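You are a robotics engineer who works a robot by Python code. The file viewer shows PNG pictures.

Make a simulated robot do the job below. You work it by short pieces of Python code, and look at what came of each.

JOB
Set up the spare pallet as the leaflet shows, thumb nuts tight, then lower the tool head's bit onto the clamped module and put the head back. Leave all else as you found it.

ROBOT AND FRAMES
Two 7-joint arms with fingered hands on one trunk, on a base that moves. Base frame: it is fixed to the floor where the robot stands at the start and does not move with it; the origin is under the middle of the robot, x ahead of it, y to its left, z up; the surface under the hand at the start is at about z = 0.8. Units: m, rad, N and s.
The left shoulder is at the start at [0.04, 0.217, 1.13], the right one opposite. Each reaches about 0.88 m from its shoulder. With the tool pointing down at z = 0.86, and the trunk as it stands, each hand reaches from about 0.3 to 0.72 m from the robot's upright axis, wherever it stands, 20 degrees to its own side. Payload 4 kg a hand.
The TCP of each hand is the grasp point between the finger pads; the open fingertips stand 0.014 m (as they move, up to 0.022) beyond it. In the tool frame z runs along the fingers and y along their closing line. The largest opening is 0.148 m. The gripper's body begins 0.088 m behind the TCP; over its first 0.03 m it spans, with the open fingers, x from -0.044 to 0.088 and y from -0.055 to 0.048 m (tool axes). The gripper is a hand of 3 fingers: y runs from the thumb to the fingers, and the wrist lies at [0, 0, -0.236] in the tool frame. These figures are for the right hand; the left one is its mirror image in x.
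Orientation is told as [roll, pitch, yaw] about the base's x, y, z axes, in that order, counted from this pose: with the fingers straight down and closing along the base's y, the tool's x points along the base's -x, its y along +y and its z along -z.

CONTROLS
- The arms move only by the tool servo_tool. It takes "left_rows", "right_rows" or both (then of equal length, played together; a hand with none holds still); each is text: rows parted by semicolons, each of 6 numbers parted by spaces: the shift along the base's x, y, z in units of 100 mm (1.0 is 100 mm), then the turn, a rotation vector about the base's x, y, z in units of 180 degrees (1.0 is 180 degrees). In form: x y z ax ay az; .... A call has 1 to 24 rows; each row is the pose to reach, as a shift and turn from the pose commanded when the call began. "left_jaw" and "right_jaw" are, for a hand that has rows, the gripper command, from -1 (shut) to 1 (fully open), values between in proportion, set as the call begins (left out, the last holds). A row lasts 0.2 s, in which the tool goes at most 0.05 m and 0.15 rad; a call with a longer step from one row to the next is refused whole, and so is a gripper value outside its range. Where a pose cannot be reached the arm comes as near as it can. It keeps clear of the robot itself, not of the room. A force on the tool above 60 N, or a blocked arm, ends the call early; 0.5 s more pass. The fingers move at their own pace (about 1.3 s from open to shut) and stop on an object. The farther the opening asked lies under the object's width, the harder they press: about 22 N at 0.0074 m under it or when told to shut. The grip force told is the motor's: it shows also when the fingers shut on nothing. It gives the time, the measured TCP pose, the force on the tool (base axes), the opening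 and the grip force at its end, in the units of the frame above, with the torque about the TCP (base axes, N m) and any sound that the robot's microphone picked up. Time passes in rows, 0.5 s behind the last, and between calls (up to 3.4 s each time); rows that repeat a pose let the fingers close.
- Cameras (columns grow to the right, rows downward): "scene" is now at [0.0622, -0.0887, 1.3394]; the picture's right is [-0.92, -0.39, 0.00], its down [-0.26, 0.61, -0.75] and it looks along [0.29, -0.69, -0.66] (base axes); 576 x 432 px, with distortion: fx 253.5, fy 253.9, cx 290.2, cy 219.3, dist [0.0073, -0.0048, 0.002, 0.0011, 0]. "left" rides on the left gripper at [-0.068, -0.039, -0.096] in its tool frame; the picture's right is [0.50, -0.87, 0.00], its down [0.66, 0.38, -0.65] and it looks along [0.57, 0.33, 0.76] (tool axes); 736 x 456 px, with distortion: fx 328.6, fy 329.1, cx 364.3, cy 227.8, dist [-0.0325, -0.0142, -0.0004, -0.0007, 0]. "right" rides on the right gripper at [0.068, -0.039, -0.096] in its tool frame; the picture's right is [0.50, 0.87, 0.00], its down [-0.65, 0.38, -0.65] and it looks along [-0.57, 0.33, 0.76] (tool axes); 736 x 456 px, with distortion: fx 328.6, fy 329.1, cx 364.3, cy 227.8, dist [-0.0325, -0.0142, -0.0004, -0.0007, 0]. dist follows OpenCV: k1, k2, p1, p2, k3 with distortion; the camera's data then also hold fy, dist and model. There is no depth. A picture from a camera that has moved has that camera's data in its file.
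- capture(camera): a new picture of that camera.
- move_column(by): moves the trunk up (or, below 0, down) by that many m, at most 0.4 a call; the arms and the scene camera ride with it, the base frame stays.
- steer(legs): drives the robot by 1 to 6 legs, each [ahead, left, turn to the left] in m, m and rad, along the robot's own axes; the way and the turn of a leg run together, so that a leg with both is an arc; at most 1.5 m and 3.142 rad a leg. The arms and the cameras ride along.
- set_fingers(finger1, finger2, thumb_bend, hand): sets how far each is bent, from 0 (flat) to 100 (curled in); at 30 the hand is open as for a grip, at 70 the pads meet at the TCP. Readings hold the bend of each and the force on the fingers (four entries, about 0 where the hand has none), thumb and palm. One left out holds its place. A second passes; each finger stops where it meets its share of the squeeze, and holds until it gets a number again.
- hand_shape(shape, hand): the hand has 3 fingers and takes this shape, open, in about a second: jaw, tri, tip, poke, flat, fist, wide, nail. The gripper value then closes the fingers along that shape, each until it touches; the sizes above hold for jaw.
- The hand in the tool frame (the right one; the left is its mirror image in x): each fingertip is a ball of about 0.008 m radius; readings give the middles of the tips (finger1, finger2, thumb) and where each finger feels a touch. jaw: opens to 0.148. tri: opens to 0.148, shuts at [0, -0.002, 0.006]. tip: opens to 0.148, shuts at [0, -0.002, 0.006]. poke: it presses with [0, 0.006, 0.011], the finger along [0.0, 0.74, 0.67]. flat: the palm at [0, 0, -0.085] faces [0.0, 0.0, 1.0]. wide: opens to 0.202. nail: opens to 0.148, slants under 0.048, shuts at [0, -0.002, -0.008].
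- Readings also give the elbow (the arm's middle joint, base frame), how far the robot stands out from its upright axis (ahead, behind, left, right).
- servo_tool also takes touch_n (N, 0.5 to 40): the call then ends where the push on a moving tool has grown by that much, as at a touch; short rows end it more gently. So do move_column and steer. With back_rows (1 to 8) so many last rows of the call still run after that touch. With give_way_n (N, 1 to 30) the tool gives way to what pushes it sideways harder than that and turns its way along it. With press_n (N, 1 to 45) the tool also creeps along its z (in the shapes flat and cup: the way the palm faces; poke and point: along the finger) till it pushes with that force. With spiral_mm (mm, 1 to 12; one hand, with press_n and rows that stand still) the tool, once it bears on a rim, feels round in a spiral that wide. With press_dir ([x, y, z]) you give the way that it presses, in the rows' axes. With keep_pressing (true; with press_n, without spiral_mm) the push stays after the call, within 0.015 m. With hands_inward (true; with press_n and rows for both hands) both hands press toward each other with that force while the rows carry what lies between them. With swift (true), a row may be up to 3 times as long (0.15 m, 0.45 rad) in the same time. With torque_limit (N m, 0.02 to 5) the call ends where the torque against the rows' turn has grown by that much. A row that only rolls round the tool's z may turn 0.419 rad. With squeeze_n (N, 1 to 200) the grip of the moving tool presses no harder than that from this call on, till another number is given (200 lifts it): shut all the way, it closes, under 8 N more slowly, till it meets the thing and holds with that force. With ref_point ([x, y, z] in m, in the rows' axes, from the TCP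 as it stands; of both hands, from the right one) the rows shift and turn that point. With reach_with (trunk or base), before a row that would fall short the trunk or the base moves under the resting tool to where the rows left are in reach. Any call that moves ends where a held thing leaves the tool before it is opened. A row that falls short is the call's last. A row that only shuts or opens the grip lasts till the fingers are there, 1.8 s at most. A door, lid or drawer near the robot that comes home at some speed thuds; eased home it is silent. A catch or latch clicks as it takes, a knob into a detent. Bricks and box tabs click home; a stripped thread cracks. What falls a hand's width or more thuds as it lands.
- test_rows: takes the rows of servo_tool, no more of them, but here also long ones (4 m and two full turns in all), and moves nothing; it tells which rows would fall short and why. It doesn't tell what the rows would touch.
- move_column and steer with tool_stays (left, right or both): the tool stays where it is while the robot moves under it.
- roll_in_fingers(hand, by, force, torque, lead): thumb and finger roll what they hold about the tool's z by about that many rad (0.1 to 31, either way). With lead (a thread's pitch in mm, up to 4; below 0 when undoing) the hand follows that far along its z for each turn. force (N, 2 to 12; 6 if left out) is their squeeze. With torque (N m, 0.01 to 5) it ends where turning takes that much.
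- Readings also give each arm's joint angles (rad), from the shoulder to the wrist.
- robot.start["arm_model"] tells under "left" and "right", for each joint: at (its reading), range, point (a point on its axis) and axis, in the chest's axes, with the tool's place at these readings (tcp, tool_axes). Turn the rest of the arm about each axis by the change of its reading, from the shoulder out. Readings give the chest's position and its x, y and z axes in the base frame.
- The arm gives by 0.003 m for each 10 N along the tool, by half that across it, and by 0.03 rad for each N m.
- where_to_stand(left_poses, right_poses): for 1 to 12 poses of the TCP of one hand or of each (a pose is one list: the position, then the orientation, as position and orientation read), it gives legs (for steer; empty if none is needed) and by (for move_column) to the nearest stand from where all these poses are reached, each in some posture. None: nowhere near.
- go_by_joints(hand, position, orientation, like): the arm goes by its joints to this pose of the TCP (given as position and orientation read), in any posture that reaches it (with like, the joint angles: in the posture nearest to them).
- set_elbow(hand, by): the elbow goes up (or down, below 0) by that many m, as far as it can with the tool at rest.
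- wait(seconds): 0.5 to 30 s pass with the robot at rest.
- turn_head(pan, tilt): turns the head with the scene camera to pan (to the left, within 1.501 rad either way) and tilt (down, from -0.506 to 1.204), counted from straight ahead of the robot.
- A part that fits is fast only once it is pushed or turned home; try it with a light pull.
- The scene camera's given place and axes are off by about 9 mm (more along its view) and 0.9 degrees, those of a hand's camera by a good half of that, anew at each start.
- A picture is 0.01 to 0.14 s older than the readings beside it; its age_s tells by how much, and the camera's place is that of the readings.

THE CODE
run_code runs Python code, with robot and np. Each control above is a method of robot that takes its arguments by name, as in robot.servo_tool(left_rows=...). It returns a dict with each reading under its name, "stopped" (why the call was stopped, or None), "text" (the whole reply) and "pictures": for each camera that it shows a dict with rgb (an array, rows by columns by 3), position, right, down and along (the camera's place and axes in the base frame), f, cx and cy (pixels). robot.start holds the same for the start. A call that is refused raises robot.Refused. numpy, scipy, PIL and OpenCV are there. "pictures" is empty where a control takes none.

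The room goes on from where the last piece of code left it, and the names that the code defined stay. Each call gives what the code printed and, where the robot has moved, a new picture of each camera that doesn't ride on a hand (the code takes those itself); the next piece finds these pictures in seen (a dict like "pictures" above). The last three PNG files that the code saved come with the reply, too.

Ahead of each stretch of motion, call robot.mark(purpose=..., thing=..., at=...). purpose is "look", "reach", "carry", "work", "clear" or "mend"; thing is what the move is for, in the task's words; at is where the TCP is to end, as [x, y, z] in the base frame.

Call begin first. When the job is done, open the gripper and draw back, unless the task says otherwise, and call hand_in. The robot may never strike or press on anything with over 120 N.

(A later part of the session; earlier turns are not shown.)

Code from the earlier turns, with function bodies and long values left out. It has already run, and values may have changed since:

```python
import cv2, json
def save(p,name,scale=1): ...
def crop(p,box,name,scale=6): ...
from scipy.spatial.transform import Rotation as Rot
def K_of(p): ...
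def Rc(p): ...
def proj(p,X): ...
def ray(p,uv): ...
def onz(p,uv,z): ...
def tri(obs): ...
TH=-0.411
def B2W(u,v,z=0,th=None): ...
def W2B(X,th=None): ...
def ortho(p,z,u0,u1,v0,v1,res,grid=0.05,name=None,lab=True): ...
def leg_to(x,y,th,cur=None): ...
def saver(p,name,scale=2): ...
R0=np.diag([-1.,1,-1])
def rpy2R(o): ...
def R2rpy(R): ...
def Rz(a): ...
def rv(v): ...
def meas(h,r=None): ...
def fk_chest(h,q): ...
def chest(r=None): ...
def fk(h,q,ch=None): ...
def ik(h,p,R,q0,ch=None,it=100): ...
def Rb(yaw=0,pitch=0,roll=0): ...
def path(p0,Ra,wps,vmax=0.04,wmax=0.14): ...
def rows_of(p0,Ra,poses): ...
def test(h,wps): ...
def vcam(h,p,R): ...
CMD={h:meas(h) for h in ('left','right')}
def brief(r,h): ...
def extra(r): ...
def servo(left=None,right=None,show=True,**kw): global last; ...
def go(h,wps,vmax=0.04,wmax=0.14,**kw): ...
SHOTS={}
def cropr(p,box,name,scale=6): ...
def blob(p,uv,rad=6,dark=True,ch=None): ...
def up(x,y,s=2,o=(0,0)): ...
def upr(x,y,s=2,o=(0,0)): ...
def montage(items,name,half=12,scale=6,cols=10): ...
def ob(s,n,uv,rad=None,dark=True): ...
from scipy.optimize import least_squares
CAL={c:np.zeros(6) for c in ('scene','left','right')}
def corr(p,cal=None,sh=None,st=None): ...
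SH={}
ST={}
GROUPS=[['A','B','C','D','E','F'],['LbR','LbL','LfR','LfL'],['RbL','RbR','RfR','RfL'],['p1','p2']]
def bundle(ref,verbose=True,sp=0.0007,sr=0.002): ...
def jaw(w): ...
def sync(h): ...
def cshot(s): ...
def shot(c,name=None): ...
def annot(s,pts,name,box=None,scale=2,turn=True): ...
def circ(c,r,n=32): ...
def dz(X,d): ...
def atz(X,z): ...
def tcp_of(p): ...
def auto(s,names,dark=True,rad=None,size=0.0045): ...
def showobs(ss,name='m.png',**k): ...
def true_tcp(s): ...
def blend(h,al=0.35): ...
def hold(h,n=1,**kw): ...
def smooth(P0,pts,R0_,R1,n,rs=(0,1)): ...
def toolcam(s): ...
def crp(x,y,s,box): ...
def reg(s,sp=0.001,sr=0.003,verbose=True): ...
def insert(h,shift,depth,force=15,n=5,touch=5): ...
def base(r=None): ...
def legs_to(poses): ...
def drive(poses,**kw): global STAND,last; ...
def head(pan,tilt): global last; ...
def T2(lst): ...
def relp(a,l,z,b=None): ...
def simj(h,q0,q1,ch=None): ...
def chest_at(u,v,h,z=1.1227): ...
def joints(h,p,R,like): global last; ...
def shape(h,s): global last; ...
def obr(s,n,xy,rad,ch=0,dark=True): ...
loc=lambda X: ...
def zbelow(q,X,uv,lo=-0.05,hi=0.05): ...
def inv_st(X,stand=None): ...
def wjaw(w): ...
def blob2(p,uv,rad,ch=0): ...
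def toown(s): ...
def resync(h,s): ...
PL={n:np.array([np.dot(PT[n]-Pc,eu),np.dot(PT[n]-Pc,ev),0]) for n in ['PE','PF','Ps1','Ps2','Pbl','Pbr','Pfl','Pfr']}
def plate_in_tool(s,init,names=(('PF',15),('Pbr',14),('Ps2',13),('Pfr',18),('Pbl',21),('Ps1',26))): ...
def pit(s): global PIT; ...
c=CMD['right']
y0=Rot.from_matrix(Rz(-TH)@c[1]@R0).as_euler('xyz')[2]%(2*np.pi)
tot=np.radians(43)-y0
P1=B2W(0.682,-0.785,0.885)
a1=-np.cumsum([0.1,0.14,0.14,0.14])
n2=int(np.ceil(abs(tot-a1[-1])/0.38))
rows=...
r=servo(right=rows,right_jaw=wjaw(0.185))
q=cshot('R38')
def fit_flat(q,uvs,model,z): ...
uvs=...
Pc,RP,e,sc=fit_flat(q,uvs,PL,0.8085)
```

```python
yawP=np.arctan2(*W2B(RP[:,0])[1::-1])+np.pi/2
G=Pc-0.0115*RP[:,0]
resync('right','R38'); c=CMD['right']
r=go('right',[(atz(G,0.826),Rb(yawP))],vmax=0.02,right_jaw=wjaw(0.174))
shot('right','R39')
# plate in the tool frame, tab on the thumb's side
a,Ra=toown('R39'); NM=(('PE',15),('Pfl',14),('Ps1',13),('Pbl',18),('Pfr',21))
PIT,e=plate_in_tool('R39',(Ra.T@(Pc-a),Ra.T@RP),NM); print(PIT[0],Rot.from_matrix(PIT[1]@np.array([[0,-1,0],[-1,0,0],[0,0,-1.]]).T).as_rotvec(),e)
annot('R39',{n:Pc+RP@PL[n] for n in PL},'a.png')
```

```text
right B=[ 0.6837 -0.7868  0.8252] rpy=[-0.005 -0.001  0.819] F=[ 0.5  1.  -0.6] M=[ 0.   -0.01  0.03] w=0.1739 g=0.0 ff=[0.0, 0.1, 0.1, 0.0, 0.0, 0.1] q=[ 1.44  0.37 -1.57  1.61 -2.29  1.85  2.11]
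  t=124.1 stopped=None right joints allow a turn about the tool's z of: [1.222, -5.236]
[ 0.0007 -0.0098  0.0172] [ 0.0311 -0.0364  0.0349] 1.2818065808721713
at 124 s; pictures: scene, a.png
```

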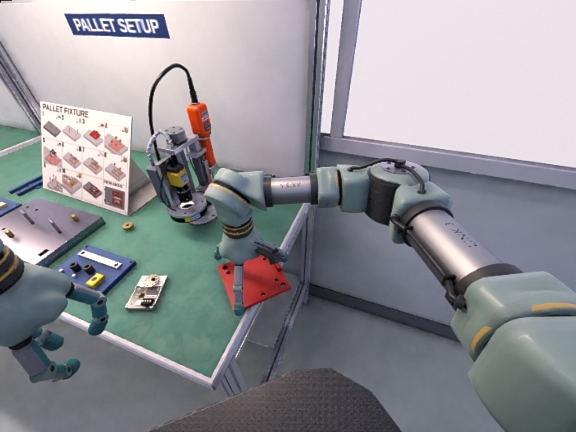

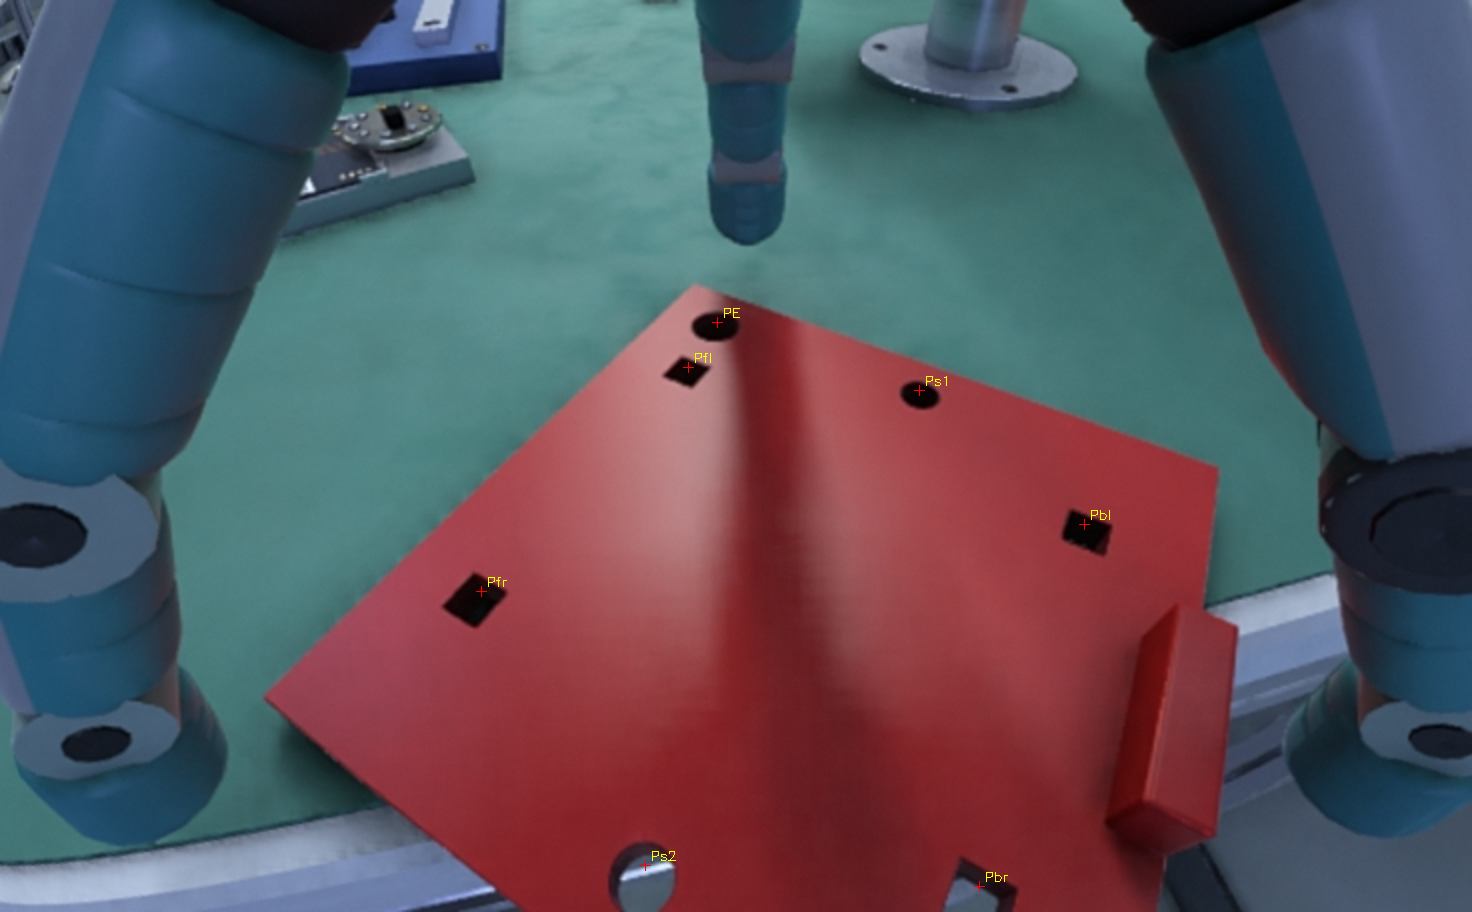

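```python
def plate_in_tool(s,init,names):
    tc=toolcam(s); t,Rp=init
    for it in range(2):
        uv={}
        for n in names:
            X=t+Rp@PL[n]; d=np.dot(X-tc['position'],tc['along']); size={'PE':0.0063,'PF':0.0063,'Ps1':0.0048,'Ps2':0.0048}.get(n,0.0058)
            uv[n]=blob2(SHOTS[s],proj(tc,X)[0],size*329/d+3.5)
        X=np.array([PL[n] for n in uv]); U=np.array(list(uv.values()))
        f=lambda x:(proj(tc,t+x[:3]+X@(rv(x[3:])@Rp).T)-U).ravel()
        sol=least_squares(f,np.zeros(6),x_scale=0.001); x=sol.x; t,Rp=t+x[:3],rv(x[3:])@Rp
    return (t,Rp),np.abs(sol.fun).max(),uv
NM=['PE','Pfl','Ps1','Pbl','Pfr']; RT0=np.array([[0,-1,0],[-1,0,0],[0,0,-1.]])
def pit(s,init=None,names=None):
    global PIT
    PIT,e,uv=plate_in_tool(s,init or PIT,names or NM); print(s,'plate in tool',PIT[0],Rot.from_matrix(PIT[1]@RT0.T).as_rotvec(),round(e,2)); return uv
uv=pit('R39',(Ra.T@(Pc-a),Ra.T@RP))
montage([(n,SHOTS['R39'],v) for n,v in uv.items()],'m.png',half=20,scale=4,cols=5)
```

```text
R39 plate in tool [ 0.0007 -0.0098  0.0172] [ 0.0313 -0.0366  0.0351] 1.29
at 124 s; pictures: m.png
```

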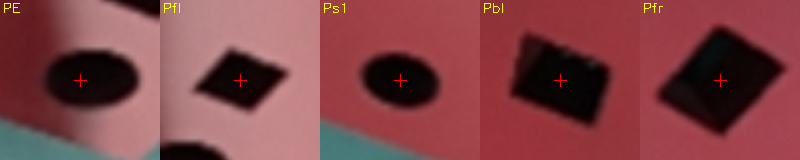

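```python
def blob2(p,uv,rad,ch=0):
    g=p['rgb'][...,ch].astype(float); u,v=uv
    for it in range(4):
        x0,y0=int(round(u)),int(round(v)); R_=int(np.ceil(rad))+1
        ys,xs=np.mgrid[max(0,y0-R_):min(g.shape[0],y0+R_+1),max(0,x0-R_):min(g.shape[1],x0+R_+1)]
        w=g[ys,xs]; d=np.hypot(xs-u,ys-v); bg=np.percentile(w[(d>rad-1)&(d<rad+1)],20)
        a=np.clip((0.8*bg-w)/(0.25*bg),0,1)*(d<rad)
        n,lab=cv2.connectedComponents((a>0.3).astype(np.uint8))
        if n>2:
            best=max(range(1,n),key=lambda k:((lab==k)*np.exp(-(d/(0.6*rad))**2)).sum())
            a=a*cv2.dilate((lab==best).astype(np.uint8),np.ones((3,3),np.uint8))
        u,v=(a*xs).sum()/a.sum(),(a*ys).sum()/a.sum()
    return np.array([u,v])
uv=pit('R39',(Ra.T@(Pc-a),Ra.T@RP))
c=CMD['right']; d=Ra@(PIT[0]-np.array([0,-0.0115,0])); print(W2B(d))
p1=c[0]+[d[0],d[1],0]
if np.hypot(*d[:2])<0.004:
    rows=path(c[0],c[1],[(dz(p1,-0.012),c[1])],vmax=0.006)+path(dz(p1,-0.012),c[1],[(dz(p1,-0.026),c[1])],vmax=0.003)
    r=servo(right=rows,touch_n=2.5)
    shot('right','R40'); pit('R40',(np.array([0,-0.0115,-0.003]),RT0)); annot('R40',{},'a.png')
```

```text
R39 plate in tool [ 0.0002 -0.0109  0.0167] [ 0.0065 -0.0116  0.0119] 0.21
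[-0.0005  0.0002 -0.0167]
right B=[ 0.6835 -0.7856  0.804 ] rpy=[-0.002  0.001  0.819] F=[-0.3  0.4  1.3] M=[ 0.01  0.05 -0.02] w=0.1773 g=0.1 ff=[0.5, 0.4, 0.1, 0.0, 0.1, 0.0] q=[ 1.4   0.36 -1.58  1.6  -2.31  1.82  2.12]
  t=126.4 stopped=stopped in row 8 (right hand): the force on the tool changed by as much as was asked; the commanded pose now lies on the row's line, as far along as the tool got right joints allow a turn about the tool's z of: [1.222, -5.236] | stopped in row 8 (right hand): the force on the tool changed by as much as was asked; the commanded pose now lies on the row's line, as far along as the tool got
R40 plate in tool [ 0.0009 -0.0116 -0.0047] [ 0.0062 -0.012   0.0152] 0.22
at 126 s; pictures: scene, a.png
```

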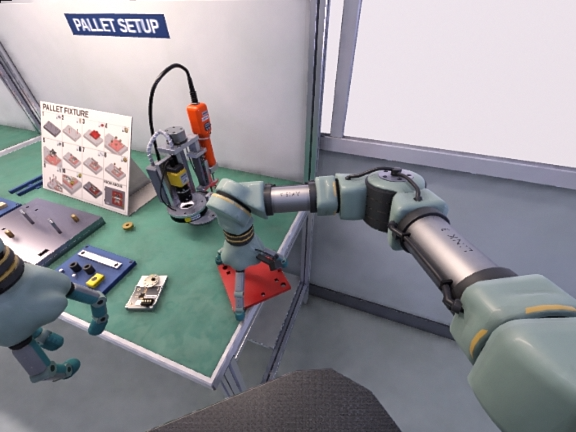

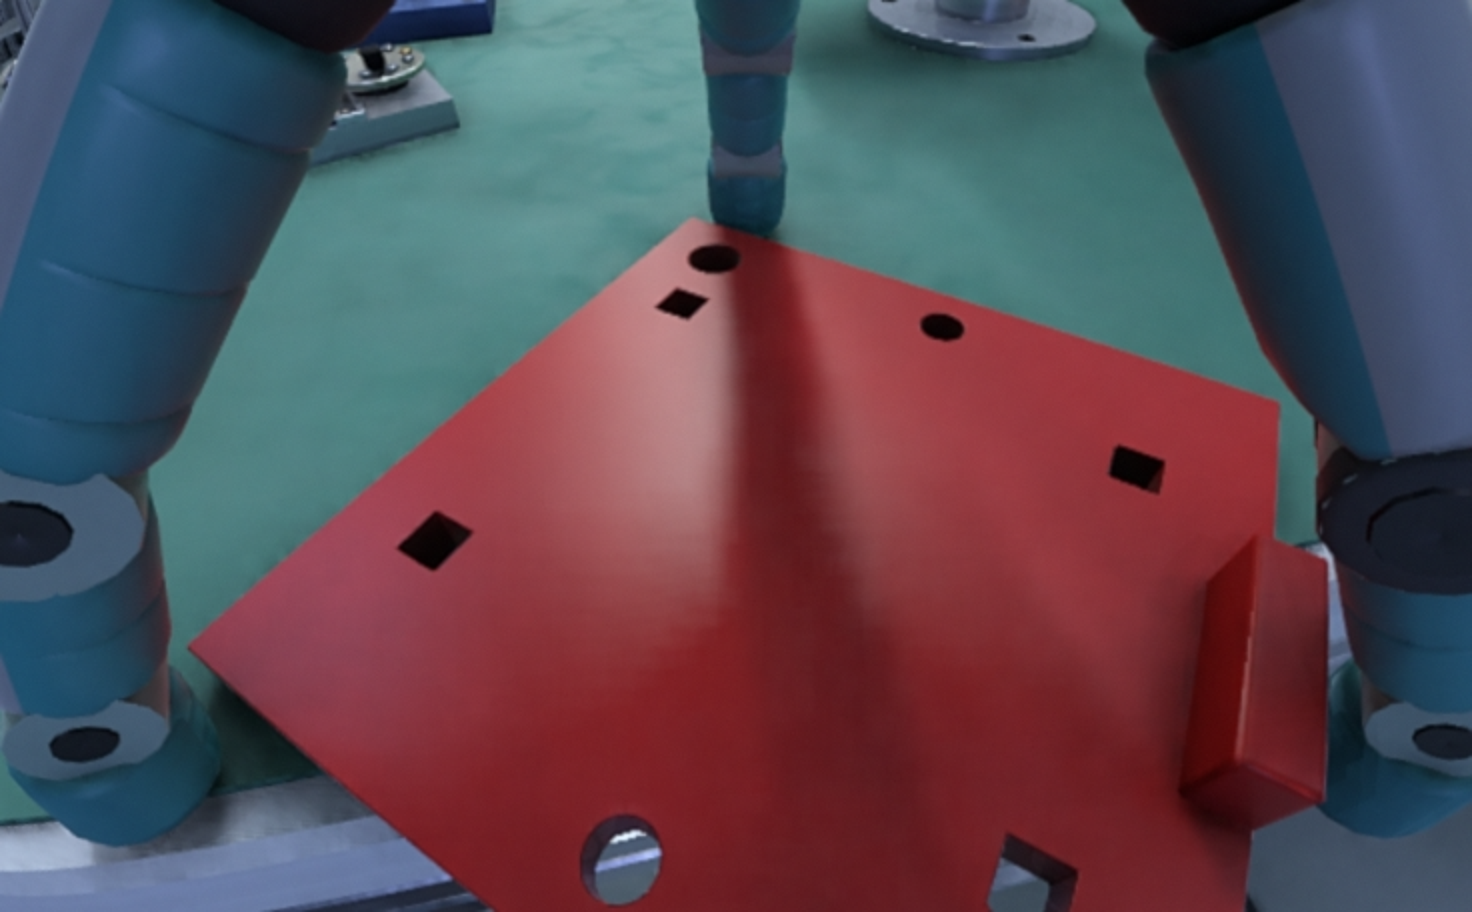

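```python
r=hold('right',5,right_jaw=-1,press_n=3)
print(r['right_fingertips'],r.get('right_touch'),r['right_bend'])
shot('right','R41'); pit('R41',(np.array([0.0005,-0.0115,0.0]),PIT[1]))
c=CMD['right']; y0=Rot.from_matrix(Rz(-TH)@c[1]@R0).as_euler('xyz')[2]; tot=np.pi-y0
z1=c[0][2]+0.006
r=servo(right=[(dz(c[0],0.003),c[1]),(atz(c[0]+B2W(0,0.003),z1),c[1]),(atz(c[0]+B2W(0,0.01),z1),c[1])])
print(r['right_fingertips'],r.get('right_touch'),r['right_bend'])
shot('right','R42'); pit('R42',(np.array([0.0005,-0.0095,0.002]),PIT[1])); annot('R42',{},'a.png')
```

```text
right B=[ 0.6838 -0.7863  0.8089] rpy=[ 0.005 -0.003  0.824] F=[-0.3  0.6  2.6] M=[0.22 0.25 0.05] w=0.1566 g=21.9 ff=[21.4, 21.1, 0.1, 0.1, 17.2, 0.1] q=[ 1.4   0.37 -1.57  1.6  -2.3   1.82  2.11]
  t=129.3 stopped=None right joints allow a turn about the tool's z of: [1.222, -5.236]
[[0.0757, 0.0415, 0.0032], [-0.0756, 0.0411, 0.0042], [0.0005, -0.0887, 0.0005]] [[0.0697, 0.0422, 0.0005], [-0.0701, 0.0403, 0.0014], [0.0003, -0.0817, -0.0105]] [26.0, 27.0, 16.0]
R41 plate in tool [ 0.0013 -0.0108  0.0008] [ 0.0208 -0.0257  0.0271] 0.78
right B=[ 0.6841 -0.7769  0.8134] rpy=[-0.004  0.     0.822] F=[ 0.1 -0.2 -4.3] M=[ 0.03  0.05 -0.01] w=0.1564 g=22.0 ff=[21.8, 21.9, 0.0, 0.0, 14.1, 0.0] q=[ 1.41  0.34 -1.58  1.56 -2.3   1.83  2.1 ]
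  t=130.5 stopped=None right joints allow a turn about the tool's z of: [1.222, -5.236]
[[0.0754, 0.0419, 0.0027], [-0.0748, 0.0402, 0.0041], [0.0004, -0.0868, 0.0017]] [[0.0695, 0.0423, 0.0018], [-0.0703, 0.0407, 0.0012], [0.0008, -0.0797, -0.0086]] [26.0, 27.0, 18.0]
R42 plate in tool [ 0.0013 -0.01    0.002 ] [ 0.0245 -0.0103  0.0188] 0.27
at 131 s; pictures: scene, a.png
```

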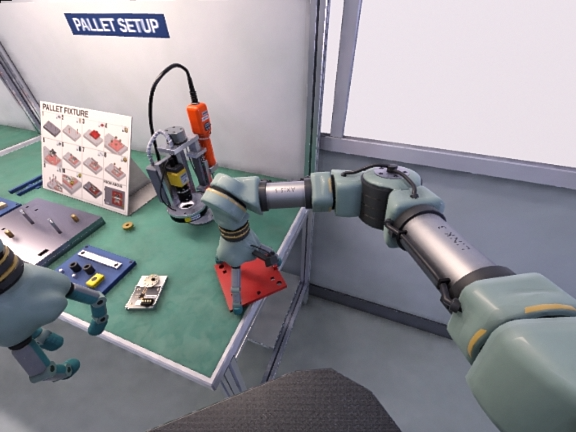

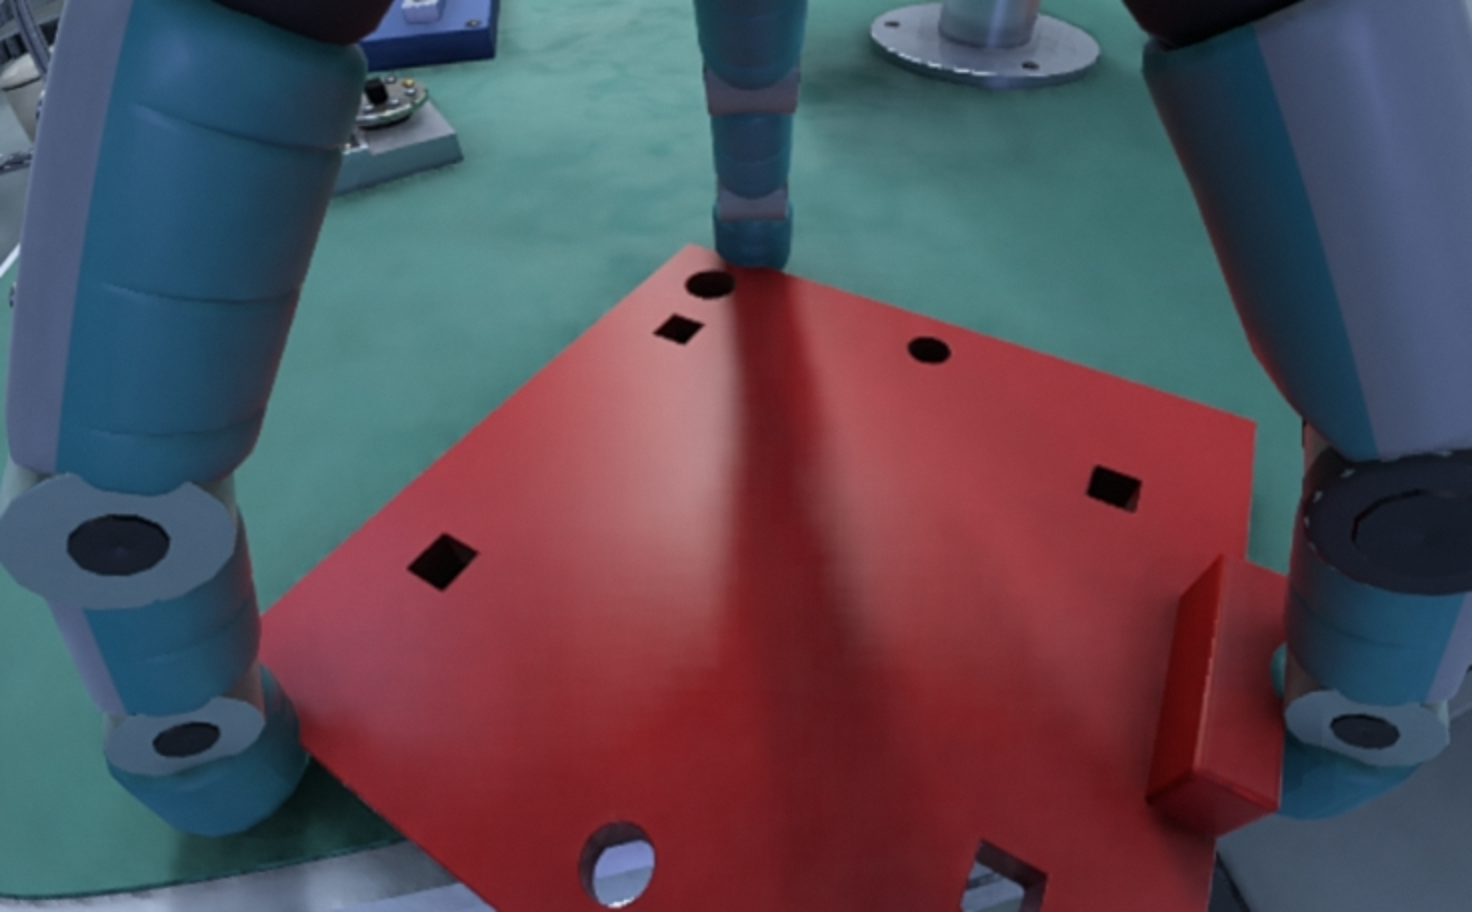

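```python
c=CMD['right']; N=19
from scipy.interpolate import PchipInterpolator
f=PchipInterpolator([0,0.3,0.7,1],np.array([c[0],atz(B2W(0.685,-0.765),c[0][2]),atz(B2W(0.685,-0.78),c[0][2]),atz(B2W(0.685,-0.797),c[0][2])]))
rows=[]
for s in np.linspace(0,1,N+1)[1:]:
    e=0.7*s+0.3*(3*s*s-2*s**3); rows.append((f(s),Rz((tot+0.018)*e)@c[1]))
r=servo(right=rows)
print(r['right_fingertips'],r.get('right_touch'),r['right_bend'])
shot('right','R43'); pit('R43'); annot('R43',{},'a.png'); shot('scene','S43'); crop(SHOTS['S43'],(190,220,320,340),'b.png',8)
```

```text
right B=[ 0.6835 -0.7983  0.8147] rpy=[ 0.002 -0.005 -3.133] F=[-0.2  0.7 -5.5] M=[-0.06  0.02 -0.02] w=0.1564 g=21.8 ff=[25.3, 25.1, 0.0, 0.0, 5.6, 0.0] q=[ 1.61  0.37 -1.87  1.65 -2.    1.52 -0.06]
  t=134.8 stopped=None right joints allow a turn about the tool's z of: [3.491, -2.967]
[[0.0755, 0.0423, 0.0041], [-0.0748, 0.0409, 0.0044], [0.0004, -0.0873, 0.0013]] [[0.0702, 0.042, 0.0036], [-0.07, 0.0415, 0.0032], [-0.0001, -0.0797, -0.0076]] [27.0, 28.0, 16.0]
R43 plate in tool [ 0.0012 -0.0103  0.0022] [ 0.0361 -0.0008  0.017 ] 0.19
at 135 s; pictures: scene, a.png, b.png
```

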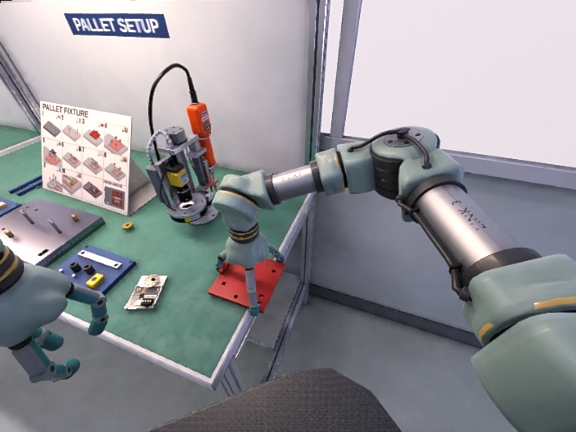

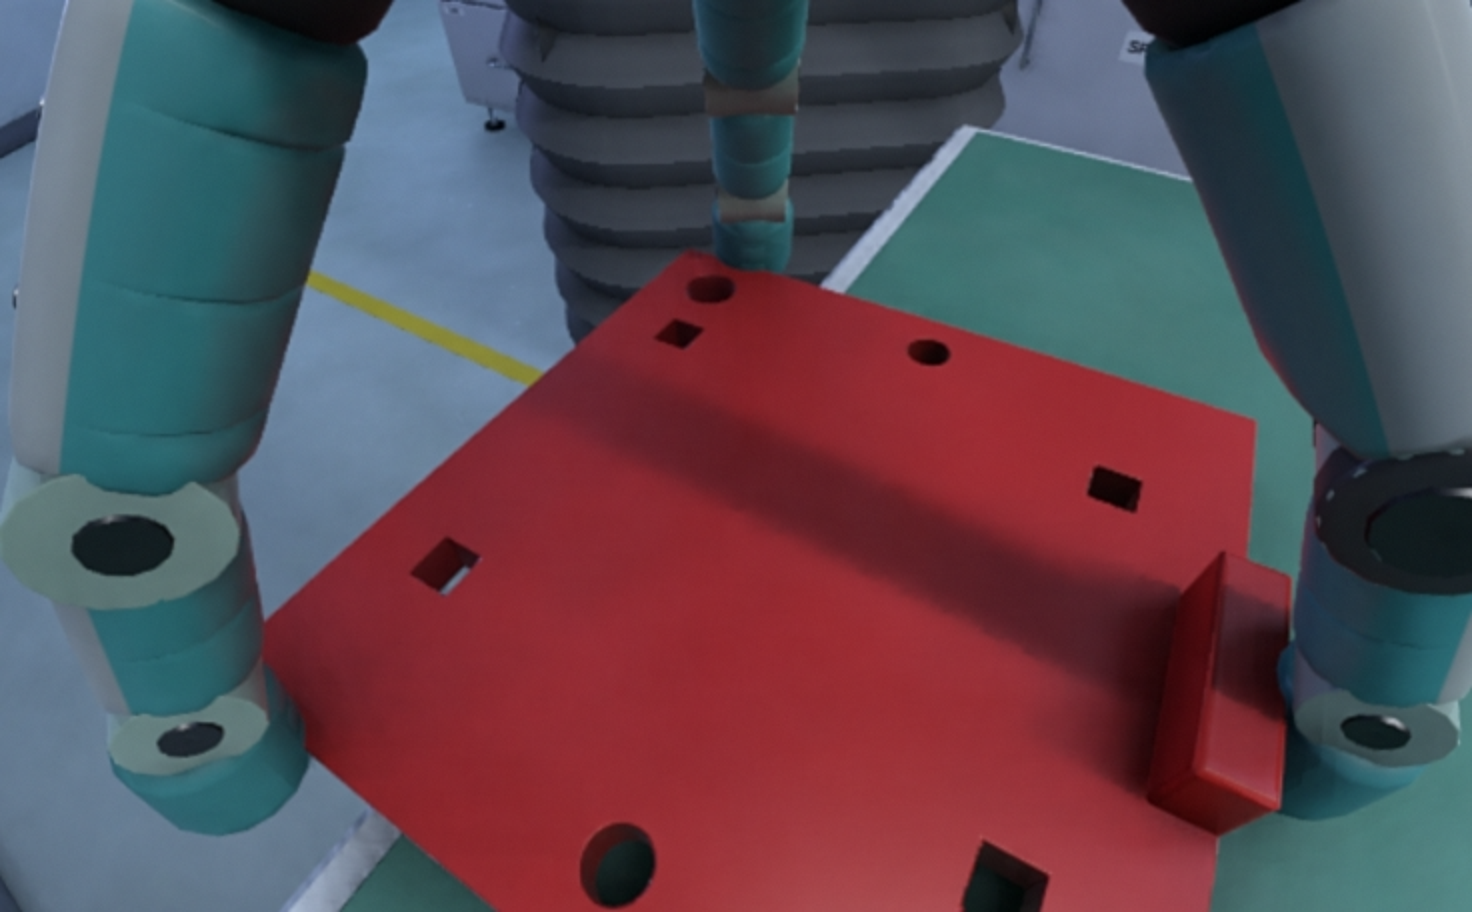

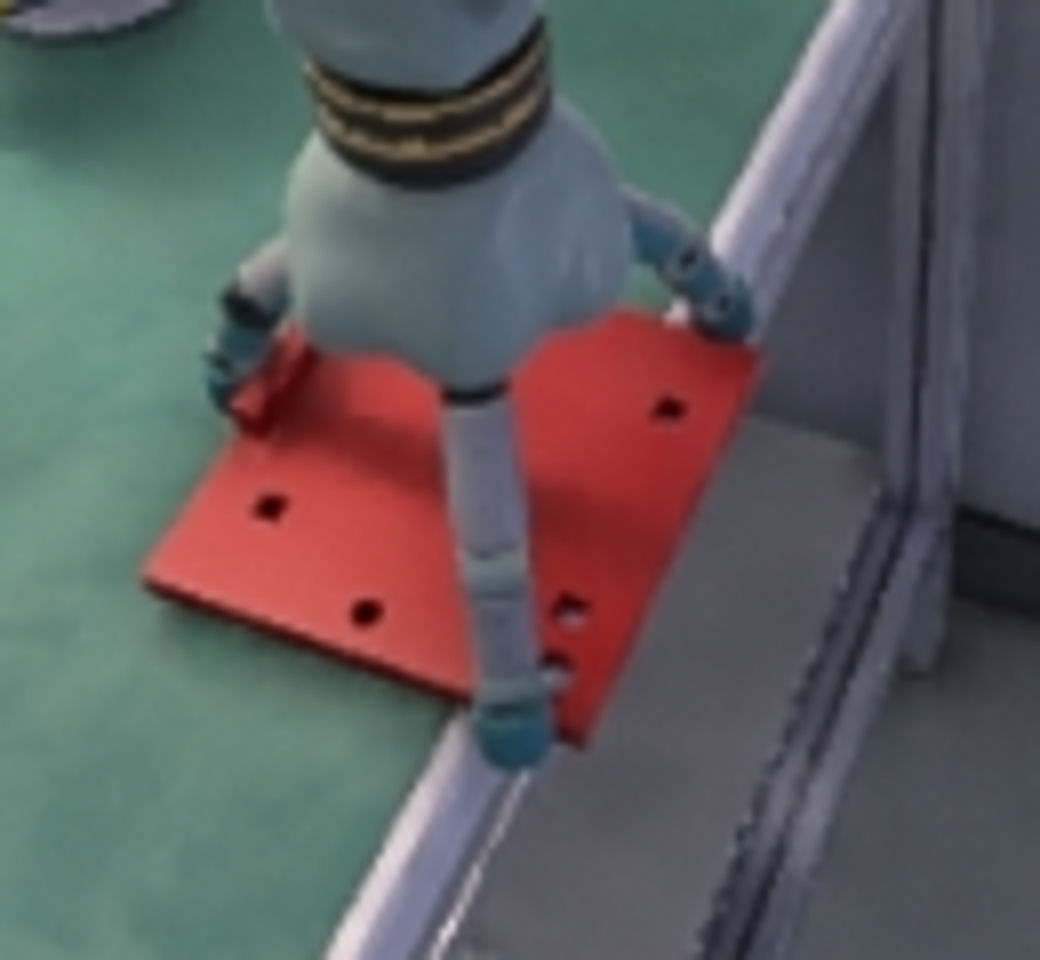

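```python
c=CMD['right']
r=servo(right=[(dz(c[0],-d),c[1]) for d in (0.002,0.004,0.006,0.008)],touch_n=4)
r=hold('right',1,right_jaw=wjaw(0.178))
print(r['right_fingertips'])
shot('right','R44'); pit('R44',(np.array([0.0012,-0.0103,0.0]),RT0)); annot('R44',{},'a.png')
a,Ra=toown('R44'); print('plate centre',W2B(a+Ra@PIT[0]),W2B(Ra@PIT[1][:,0]))
q=cshot('R44')
```

```text
right B=[ 0.6861 -0.7977  0.8128] rpy=[ 0.003 -0.005 -3.134] F=[-0.3  0.3 -3.1] M=[-0.04 -0.03 -0.01] w=0.1564 g=21.8 ff=[25.9, 25.4, 0.1, 0.0, 5.1, 0.0] q=[ 1.61  0.37 -1.88  1.64 -2.    1.52 -0.06]
  t=136.2 stopped=stopped in row 4 (right hand): the force on the tool changed by as much as was asked; the commanded pose now lies on the row's line, as far along as the tool got right joints allow a turn about the tool's z of: [3.491, -2.967] | stopped in row 4 (right hand): the force on the tool changed by as much as was asked; the commanded pose now lies on the row's line, as far along as the tool got
right B=[ 0.686  -0.7978  0.8125] rpy=[-0.001 -0.006 -3.133] F=[ 0.2 -0.1  0.6] M=[-0.    0.01  0.01] w=0.1782 g=0.0 ff=[0.0, 0.0, 0.0, 0.0, 0.0, 0.0] q=[ 1.6   0.37 -1.88  1.64 -2.    1.51 -0.06]
  t=137.4 stopped=None right joints allow a turn about the tool's z of: [3.491, -2.967]
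[[0.0857, 0.0491, -0.0036], [-0.084, 0.0482, -0.0028], [0.0003, -0.0968, -0.0046]]
R44 plate in tool [ 0.0013 -0.0107  0.0026] [0.0073 0.0012 0.0157] 0.13
plate centre [ 0.6851 -0.7867  0.8107] [0.0065 0.9999 0.0093]
at 137 s; pictures: scene, a.png
```

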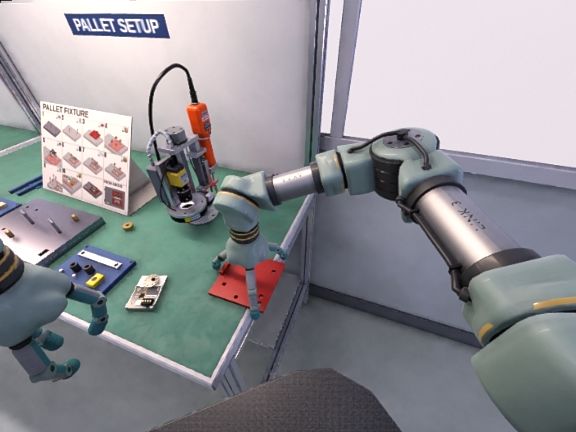

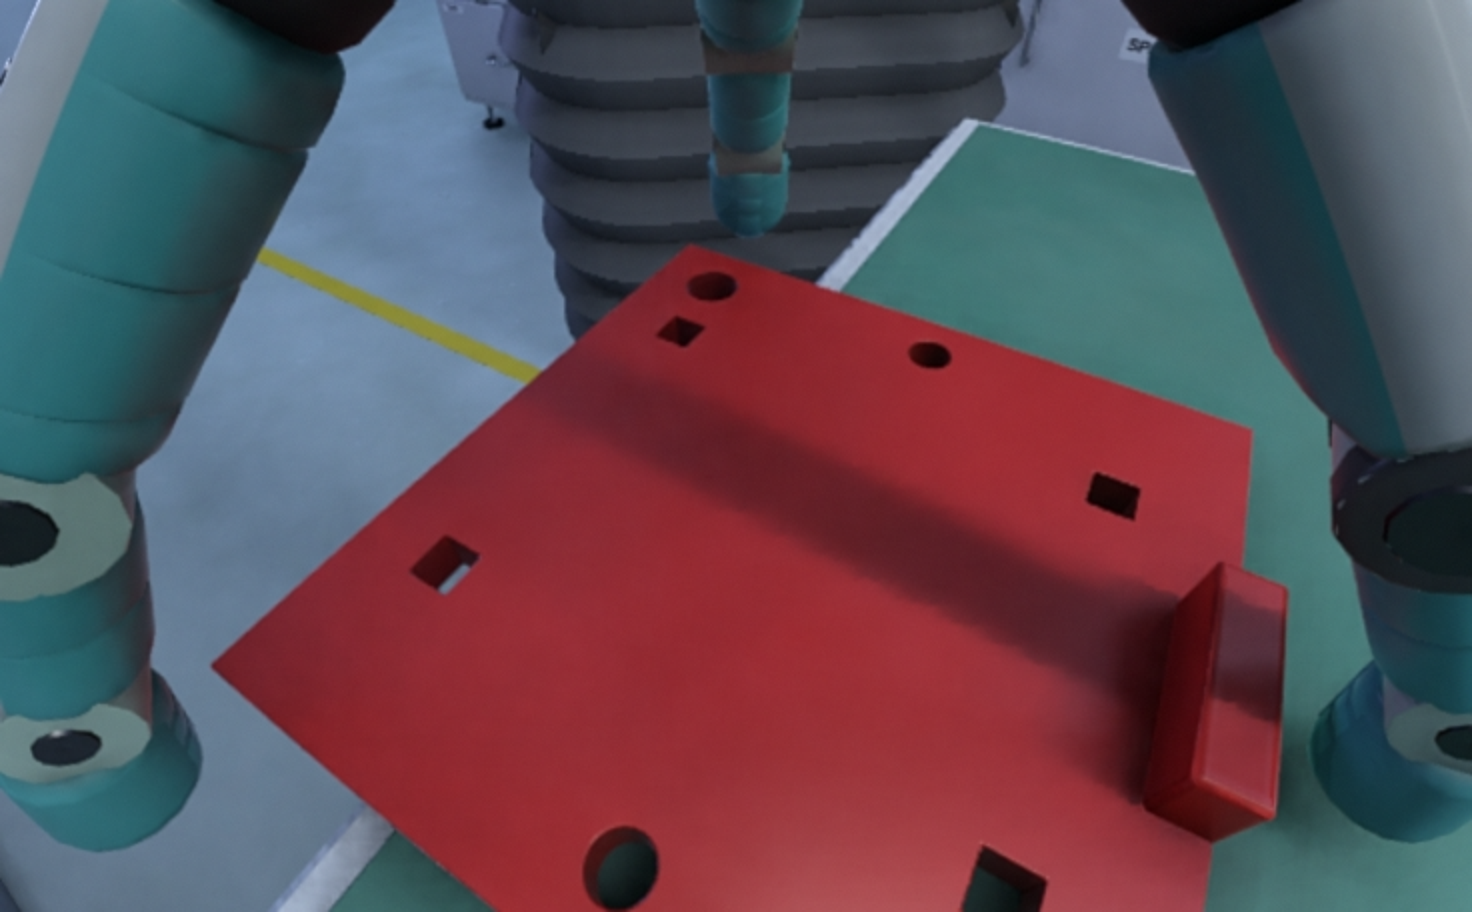

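```python
c=CMD['right']; al=0.07
Q=rv(B2W(1,0)*al)
r=servo(right=[(dz(c[0],-0.0076*s)+Ra@np.array([0.0008,0,0])*s,rv(B2W(1,0)*al*s)@c[1]) for s in (0.4,0.8,1.0)])
shot('right','R45'); RT1=Rot.from_euler('x',-al).as_matrix()
a,Ra=toown('R45')
pit('R45',(np.array([0.0005,-0.0107,-0.0045]),Ra.T@(toown('R44')[1]@PIT[1])))
for t in [(0.0755,0.042,0.003),(-0.075,0.042,0.003),(0,-0.087,0.001)]: print('closed tip below top by',np.round(-PIT[1][:,2]@(np.array(t)-PIT[0]),4))
annot('R45',{},'a.png')
```

```text
right B=[ 0.6861 -0.7976  0.805 ] rpy=[-0.068 -0.003 -3.127] F=[-0.3 -0.3 -0.4] M=[0.02 0.02 0.05] w=0.1777 g=0.0 ff=[0.0, 0.0, 0.0, 0.0, 0.0, 0.1] q=[ 1.58  0.41 -1.86  1.69 -2.05  1.44 -0.01]
  t=138.4 stopped=None right joints allow a turn about the tool's z of: [3.491, -2.967]
R45 plate in tool [ 0.0004 -0.0107 -0.0042] [-0.054  -0.0031  0.0267] 0.17
closed tip below top by 0.0097
closed tip below top by 0.0103
closed tip below top by 0.001
at 138 s; pictures: scene, a.png
```

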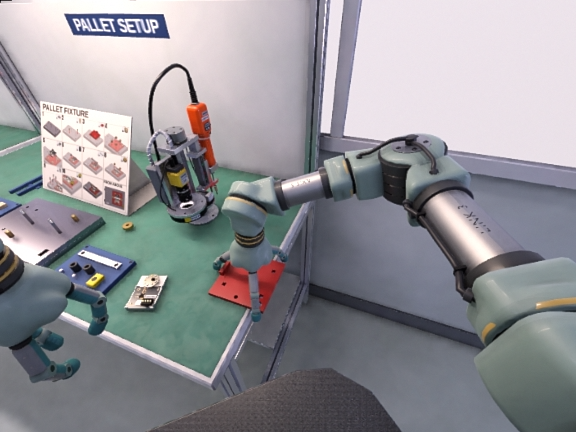

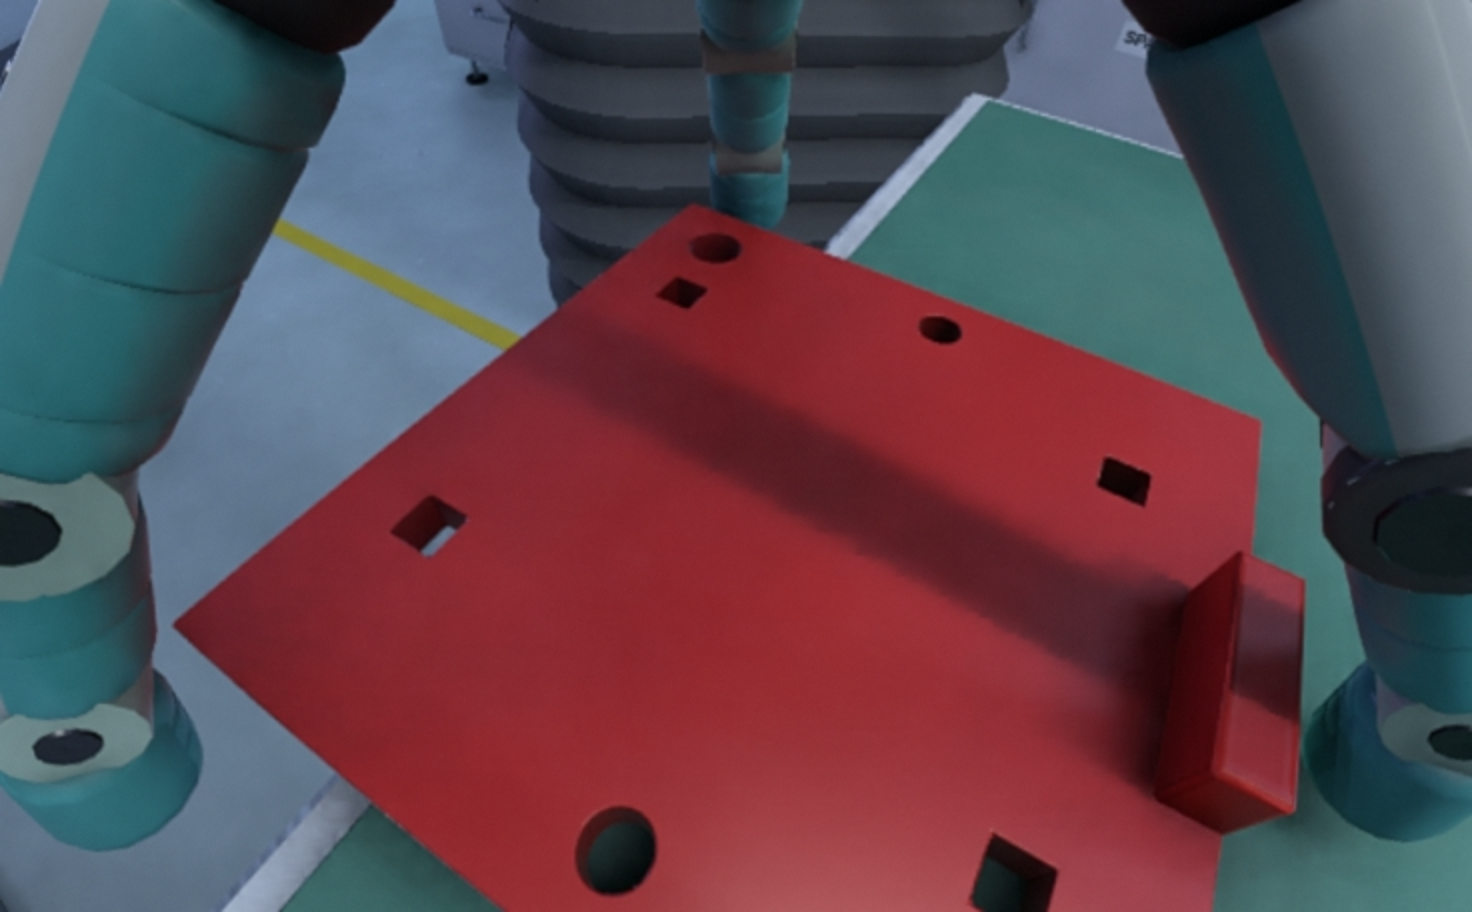

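```python
c=CMD['right']
c2=(dz(c[0],-0.0017),Rz(-0.015)@rv(B2W(1,0)*0.02)@c[1])
r=servo(right=[c2])
r=hold('right',1,right_jaw=-1)
print(r['right_fingertips'],r.get('right_touch'),r['right_bend'])
shot('right','R46'); pit('R46',(np.array([0.0004,-0.0107,-0.0055]),Rot.from_euler('x',-0.015).as_matrix()@PIT[1]))
c=CMD['right']
r=servo(right=[(dz(c[0],0.003),c[1]),(dz(c[0],0.008),c[1]),(dz(c[0],0.015),c[1]),(dz(c[0],0.022)+B2W(-0.003,0.006),c[1]),(dz(c[0],0.026)+B2W(-0.01,0.02),c[1]),(dz(c[0],0.028)+B2W(-0.017,0.036),c[1]),(dz(c[0],0.028)+B2W(-0.02,0.045),c[1])])
print(r['right_fingertips'],r.get('right_touch'),r['right_bend'])
shot('right','R47'); pit('R47'); annot('R47',{},'a.png')
```

```text
right B=[ 0.6855 -0.7968  0.8022] rpy=[-0.088 -0.004  3.138] F=[-0.8  0.2 -0.5] M=[-0.03  0.03  0.03] w=0.1777 g=0.1 ff=[0.0, 0.1, 0.0, 0.0, 0.0, 0.0] q=[ 1.57  0.42 -1.85  1.71 -2.06  1.43  0.03]
  t=139.1 stopped=None right joints allow a turn about the tool's z of: [3.491, -3.142]
right B=[ 0.6855 -0.7945  0.805 ] rpy=[-0.089 -0.002 -3.141] F=[0.  2.4 3. ] M=[-0.07 -0.12  0.  ] w=0.1660 g=21.8 ff=[18.7, 18.2, 0.1, 0.0, 19.6, 0.0] q=[ 1.57  0.42 -1.85  1.71 -2.06  1.43  0.02]
  t=140.4 stopped=None right joints allow a turn about the tool's z of: [3.491, -3.142]
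[[0.0775, 0.0406, 0.0019], [-0.0751, 0.0414, 0.0019], [0.0007, -0.0834, 0.0032]] [[0.0713, 0.0408, -0.0087], [-0.0693, 0.0405, -0.0093], [-0.0002, -0.079, -0.0123]] [26.0, 27.0, 24.0]
R46 plate in tool [ 0.0012 -0.0072 -0.004 ] [-0.0678 -0.0139  0.0238] 0.47
right B=[ 0.6652 -0.7528  0.8292] rpy=[-0.09  -0.005  3.141] F=[ 0.8  0.5 -5.4] M=[-0.    0.01  0.  ] w=0.1550 g=22.3 ff=[24.2, 24.0, 0.0, 0.0, 12.2, 0.0] q=[ 1.6   0.3  -1.82  1.61 -2.01  1.48  0.01]
  t=142.4 stopped=None right joints allow a turn about the tool's z of: [3.491, -2.967]
[[0.0768, 0.0421, 0.002], [-0.0753, 0.0423, 0.0019], [-0.0004, -0.0788, 0.0056]] [[0.0703, 0.0418, -0.0078], [-0.0703, 0.0423, -0.0066], [0.0002, -0.0738, -0.0102]] [26.0, 27.0, 32.0]
R47 plate in tool [ 0.0007 -0.0029 -0.002 ] [-0.0827 -0.0056  0.0099] 0.1
at 142 s; pictures: scene, a.png
```

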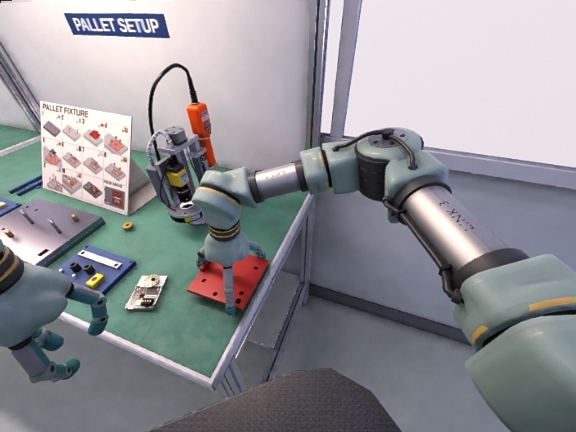

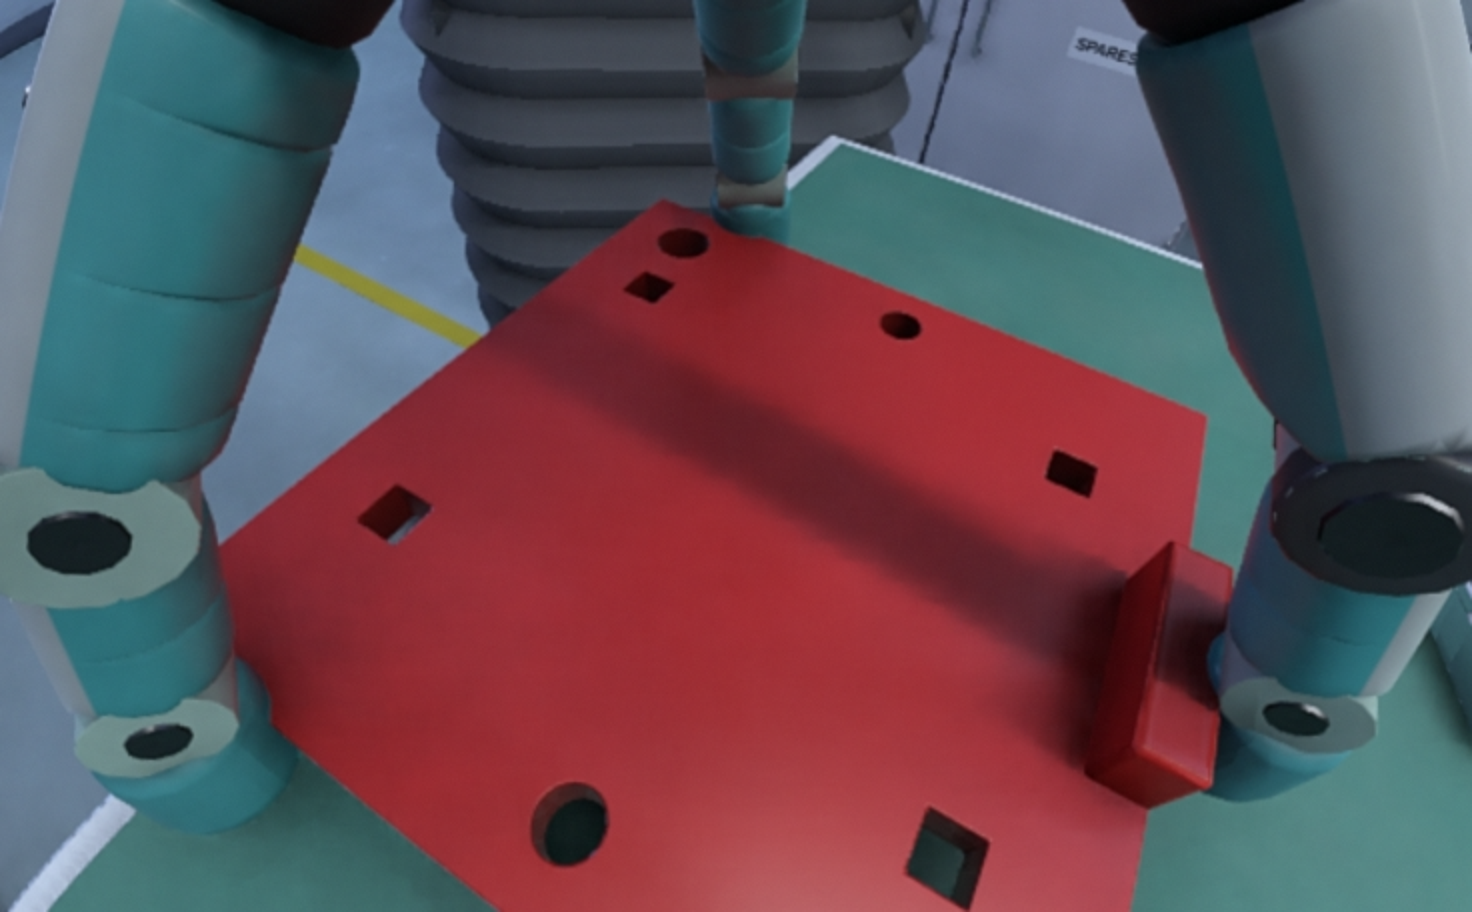

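```python
robot.mark(purpose="carry", thing="red nest plate", at=list(map(float,B2W(0.624,-0.165,0.84))))
sync('left'); c=CMD['right']; cl=CMD['left']; b=base()
y0=Rot.from_matrix(Rz(-TH)@c[1]@R0).as_euler('xyz')[2]%(2*np.pi); tot=np.pi/2+b[2]-y0
yl=Rot.from_matrix(Rz(-TH)@cl[1]@R0).as_euler('xyz')[2]%(2*np.pi)
P1=relp(0.45,0.0,0.872); PLf=relp(0.43,0.28,0.915); N=10; rows=[]; rl=[]
for s in np.linspace(0,1,N+1)[1:]:
    e=0.4*s+0.6*(3*s*s-2*s**3); rows.append((c[0]+(P1-c[0])*e,Rz(tot*e)@c[1]))
    e=min(1,s*1.5); rl.append((cl[0]+(PLf-cl[0])*e,Rz((np.radians(140)+b[2]-yl)*e)@cl[1]))
print(np.degrees(tot),W2B(P1),W2B(PLf))
r=servo(right=rows,left=rl,left_jaw=0.4)
print(r['right_fingertips'],r.get('right_touch'),r['right_bend'])
shot('right','R48'); pit('R48')
L,tr=legs_to([(0.12,-0.78,0.1),(0.12,-0.43,0.0)])
hand=np.stack([tr[:,0]+0.45*np.cos(tr[:,2]),tr[:,1]+0.45*np.sin(tr[:,2])],1); print(np.round(hand[::4],3),np.min(np.hypot(tr[:,0]-0.5,tr[:,1]+0.81)))
```

```text
-49.76843633572913 [ 0.5944 -0.7755  0.872 ] [ 0.3997 -0.5733  0.915 ]
left B=[ 0.4006 -0.5753  0.9149] rpy=[ 0.    -0.002  3.139] F=[ 0.3 -0.6 -0.2] M=[ 0.02 -0.01 -0.01] w=0.1017 g=0.0 ff=[0.0, 0.0, 0.0, 0.0, 0.0, 0.0] q=[ 1.67  0.99 -1.61  2.06 -2.13  1.92  1.32]
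right B=[ 0.5932 -0.7765  0.8691] rpy=[-0.086  0.     2.273] F=[-0.2 -0.6 -4.6] M=[-0.05  0.02  0.04] w=0.1549 g=22.4 ff=[26.3, 26.2, 0.1, 0.0, 4.3, 0.1] q=[ 1.62  0.25 -1.71  1.86 -2.18  1.73  1.08]
  t=145.8 stopped=None left joints allow a turn about the tool's z of: [4.363, -2.269] | right joints allow a turn about the tool's z of: [2.443, -4.189]
[[0.0772, 0.043, 0.0023], [-0.0757, 0.0426, 0.0023], [0.0, -0.0799, 0.0046]] [[0.07, 0.0414, -0.007], [-0.0699, 0.0417, -0.0058], [-0.0001, -0.0738, -0.0105]] [26.0, 27.0, 32.0]
R48 plate in tool [ 0.0006 -0.0034 -0.002 ] [-0.0842 -0.002   0.0039] 0.3
[[ 0.594 -0.776]
 [ 0.587 -0.769]
 [ 0.581 -0.761]
 [ 0.575 -0.753]
 [ 0.571 -0.744]
 [ 0.568 -0.735]
 [ 0.566 -0.689]
 [ 0.565 -0.628]
 [ 0.565 -0.567]
 [ 0.567 -0.506]
 [ 0.569 -0.445]] 0.3546473715100997
at 146 s; pictures: scene
```

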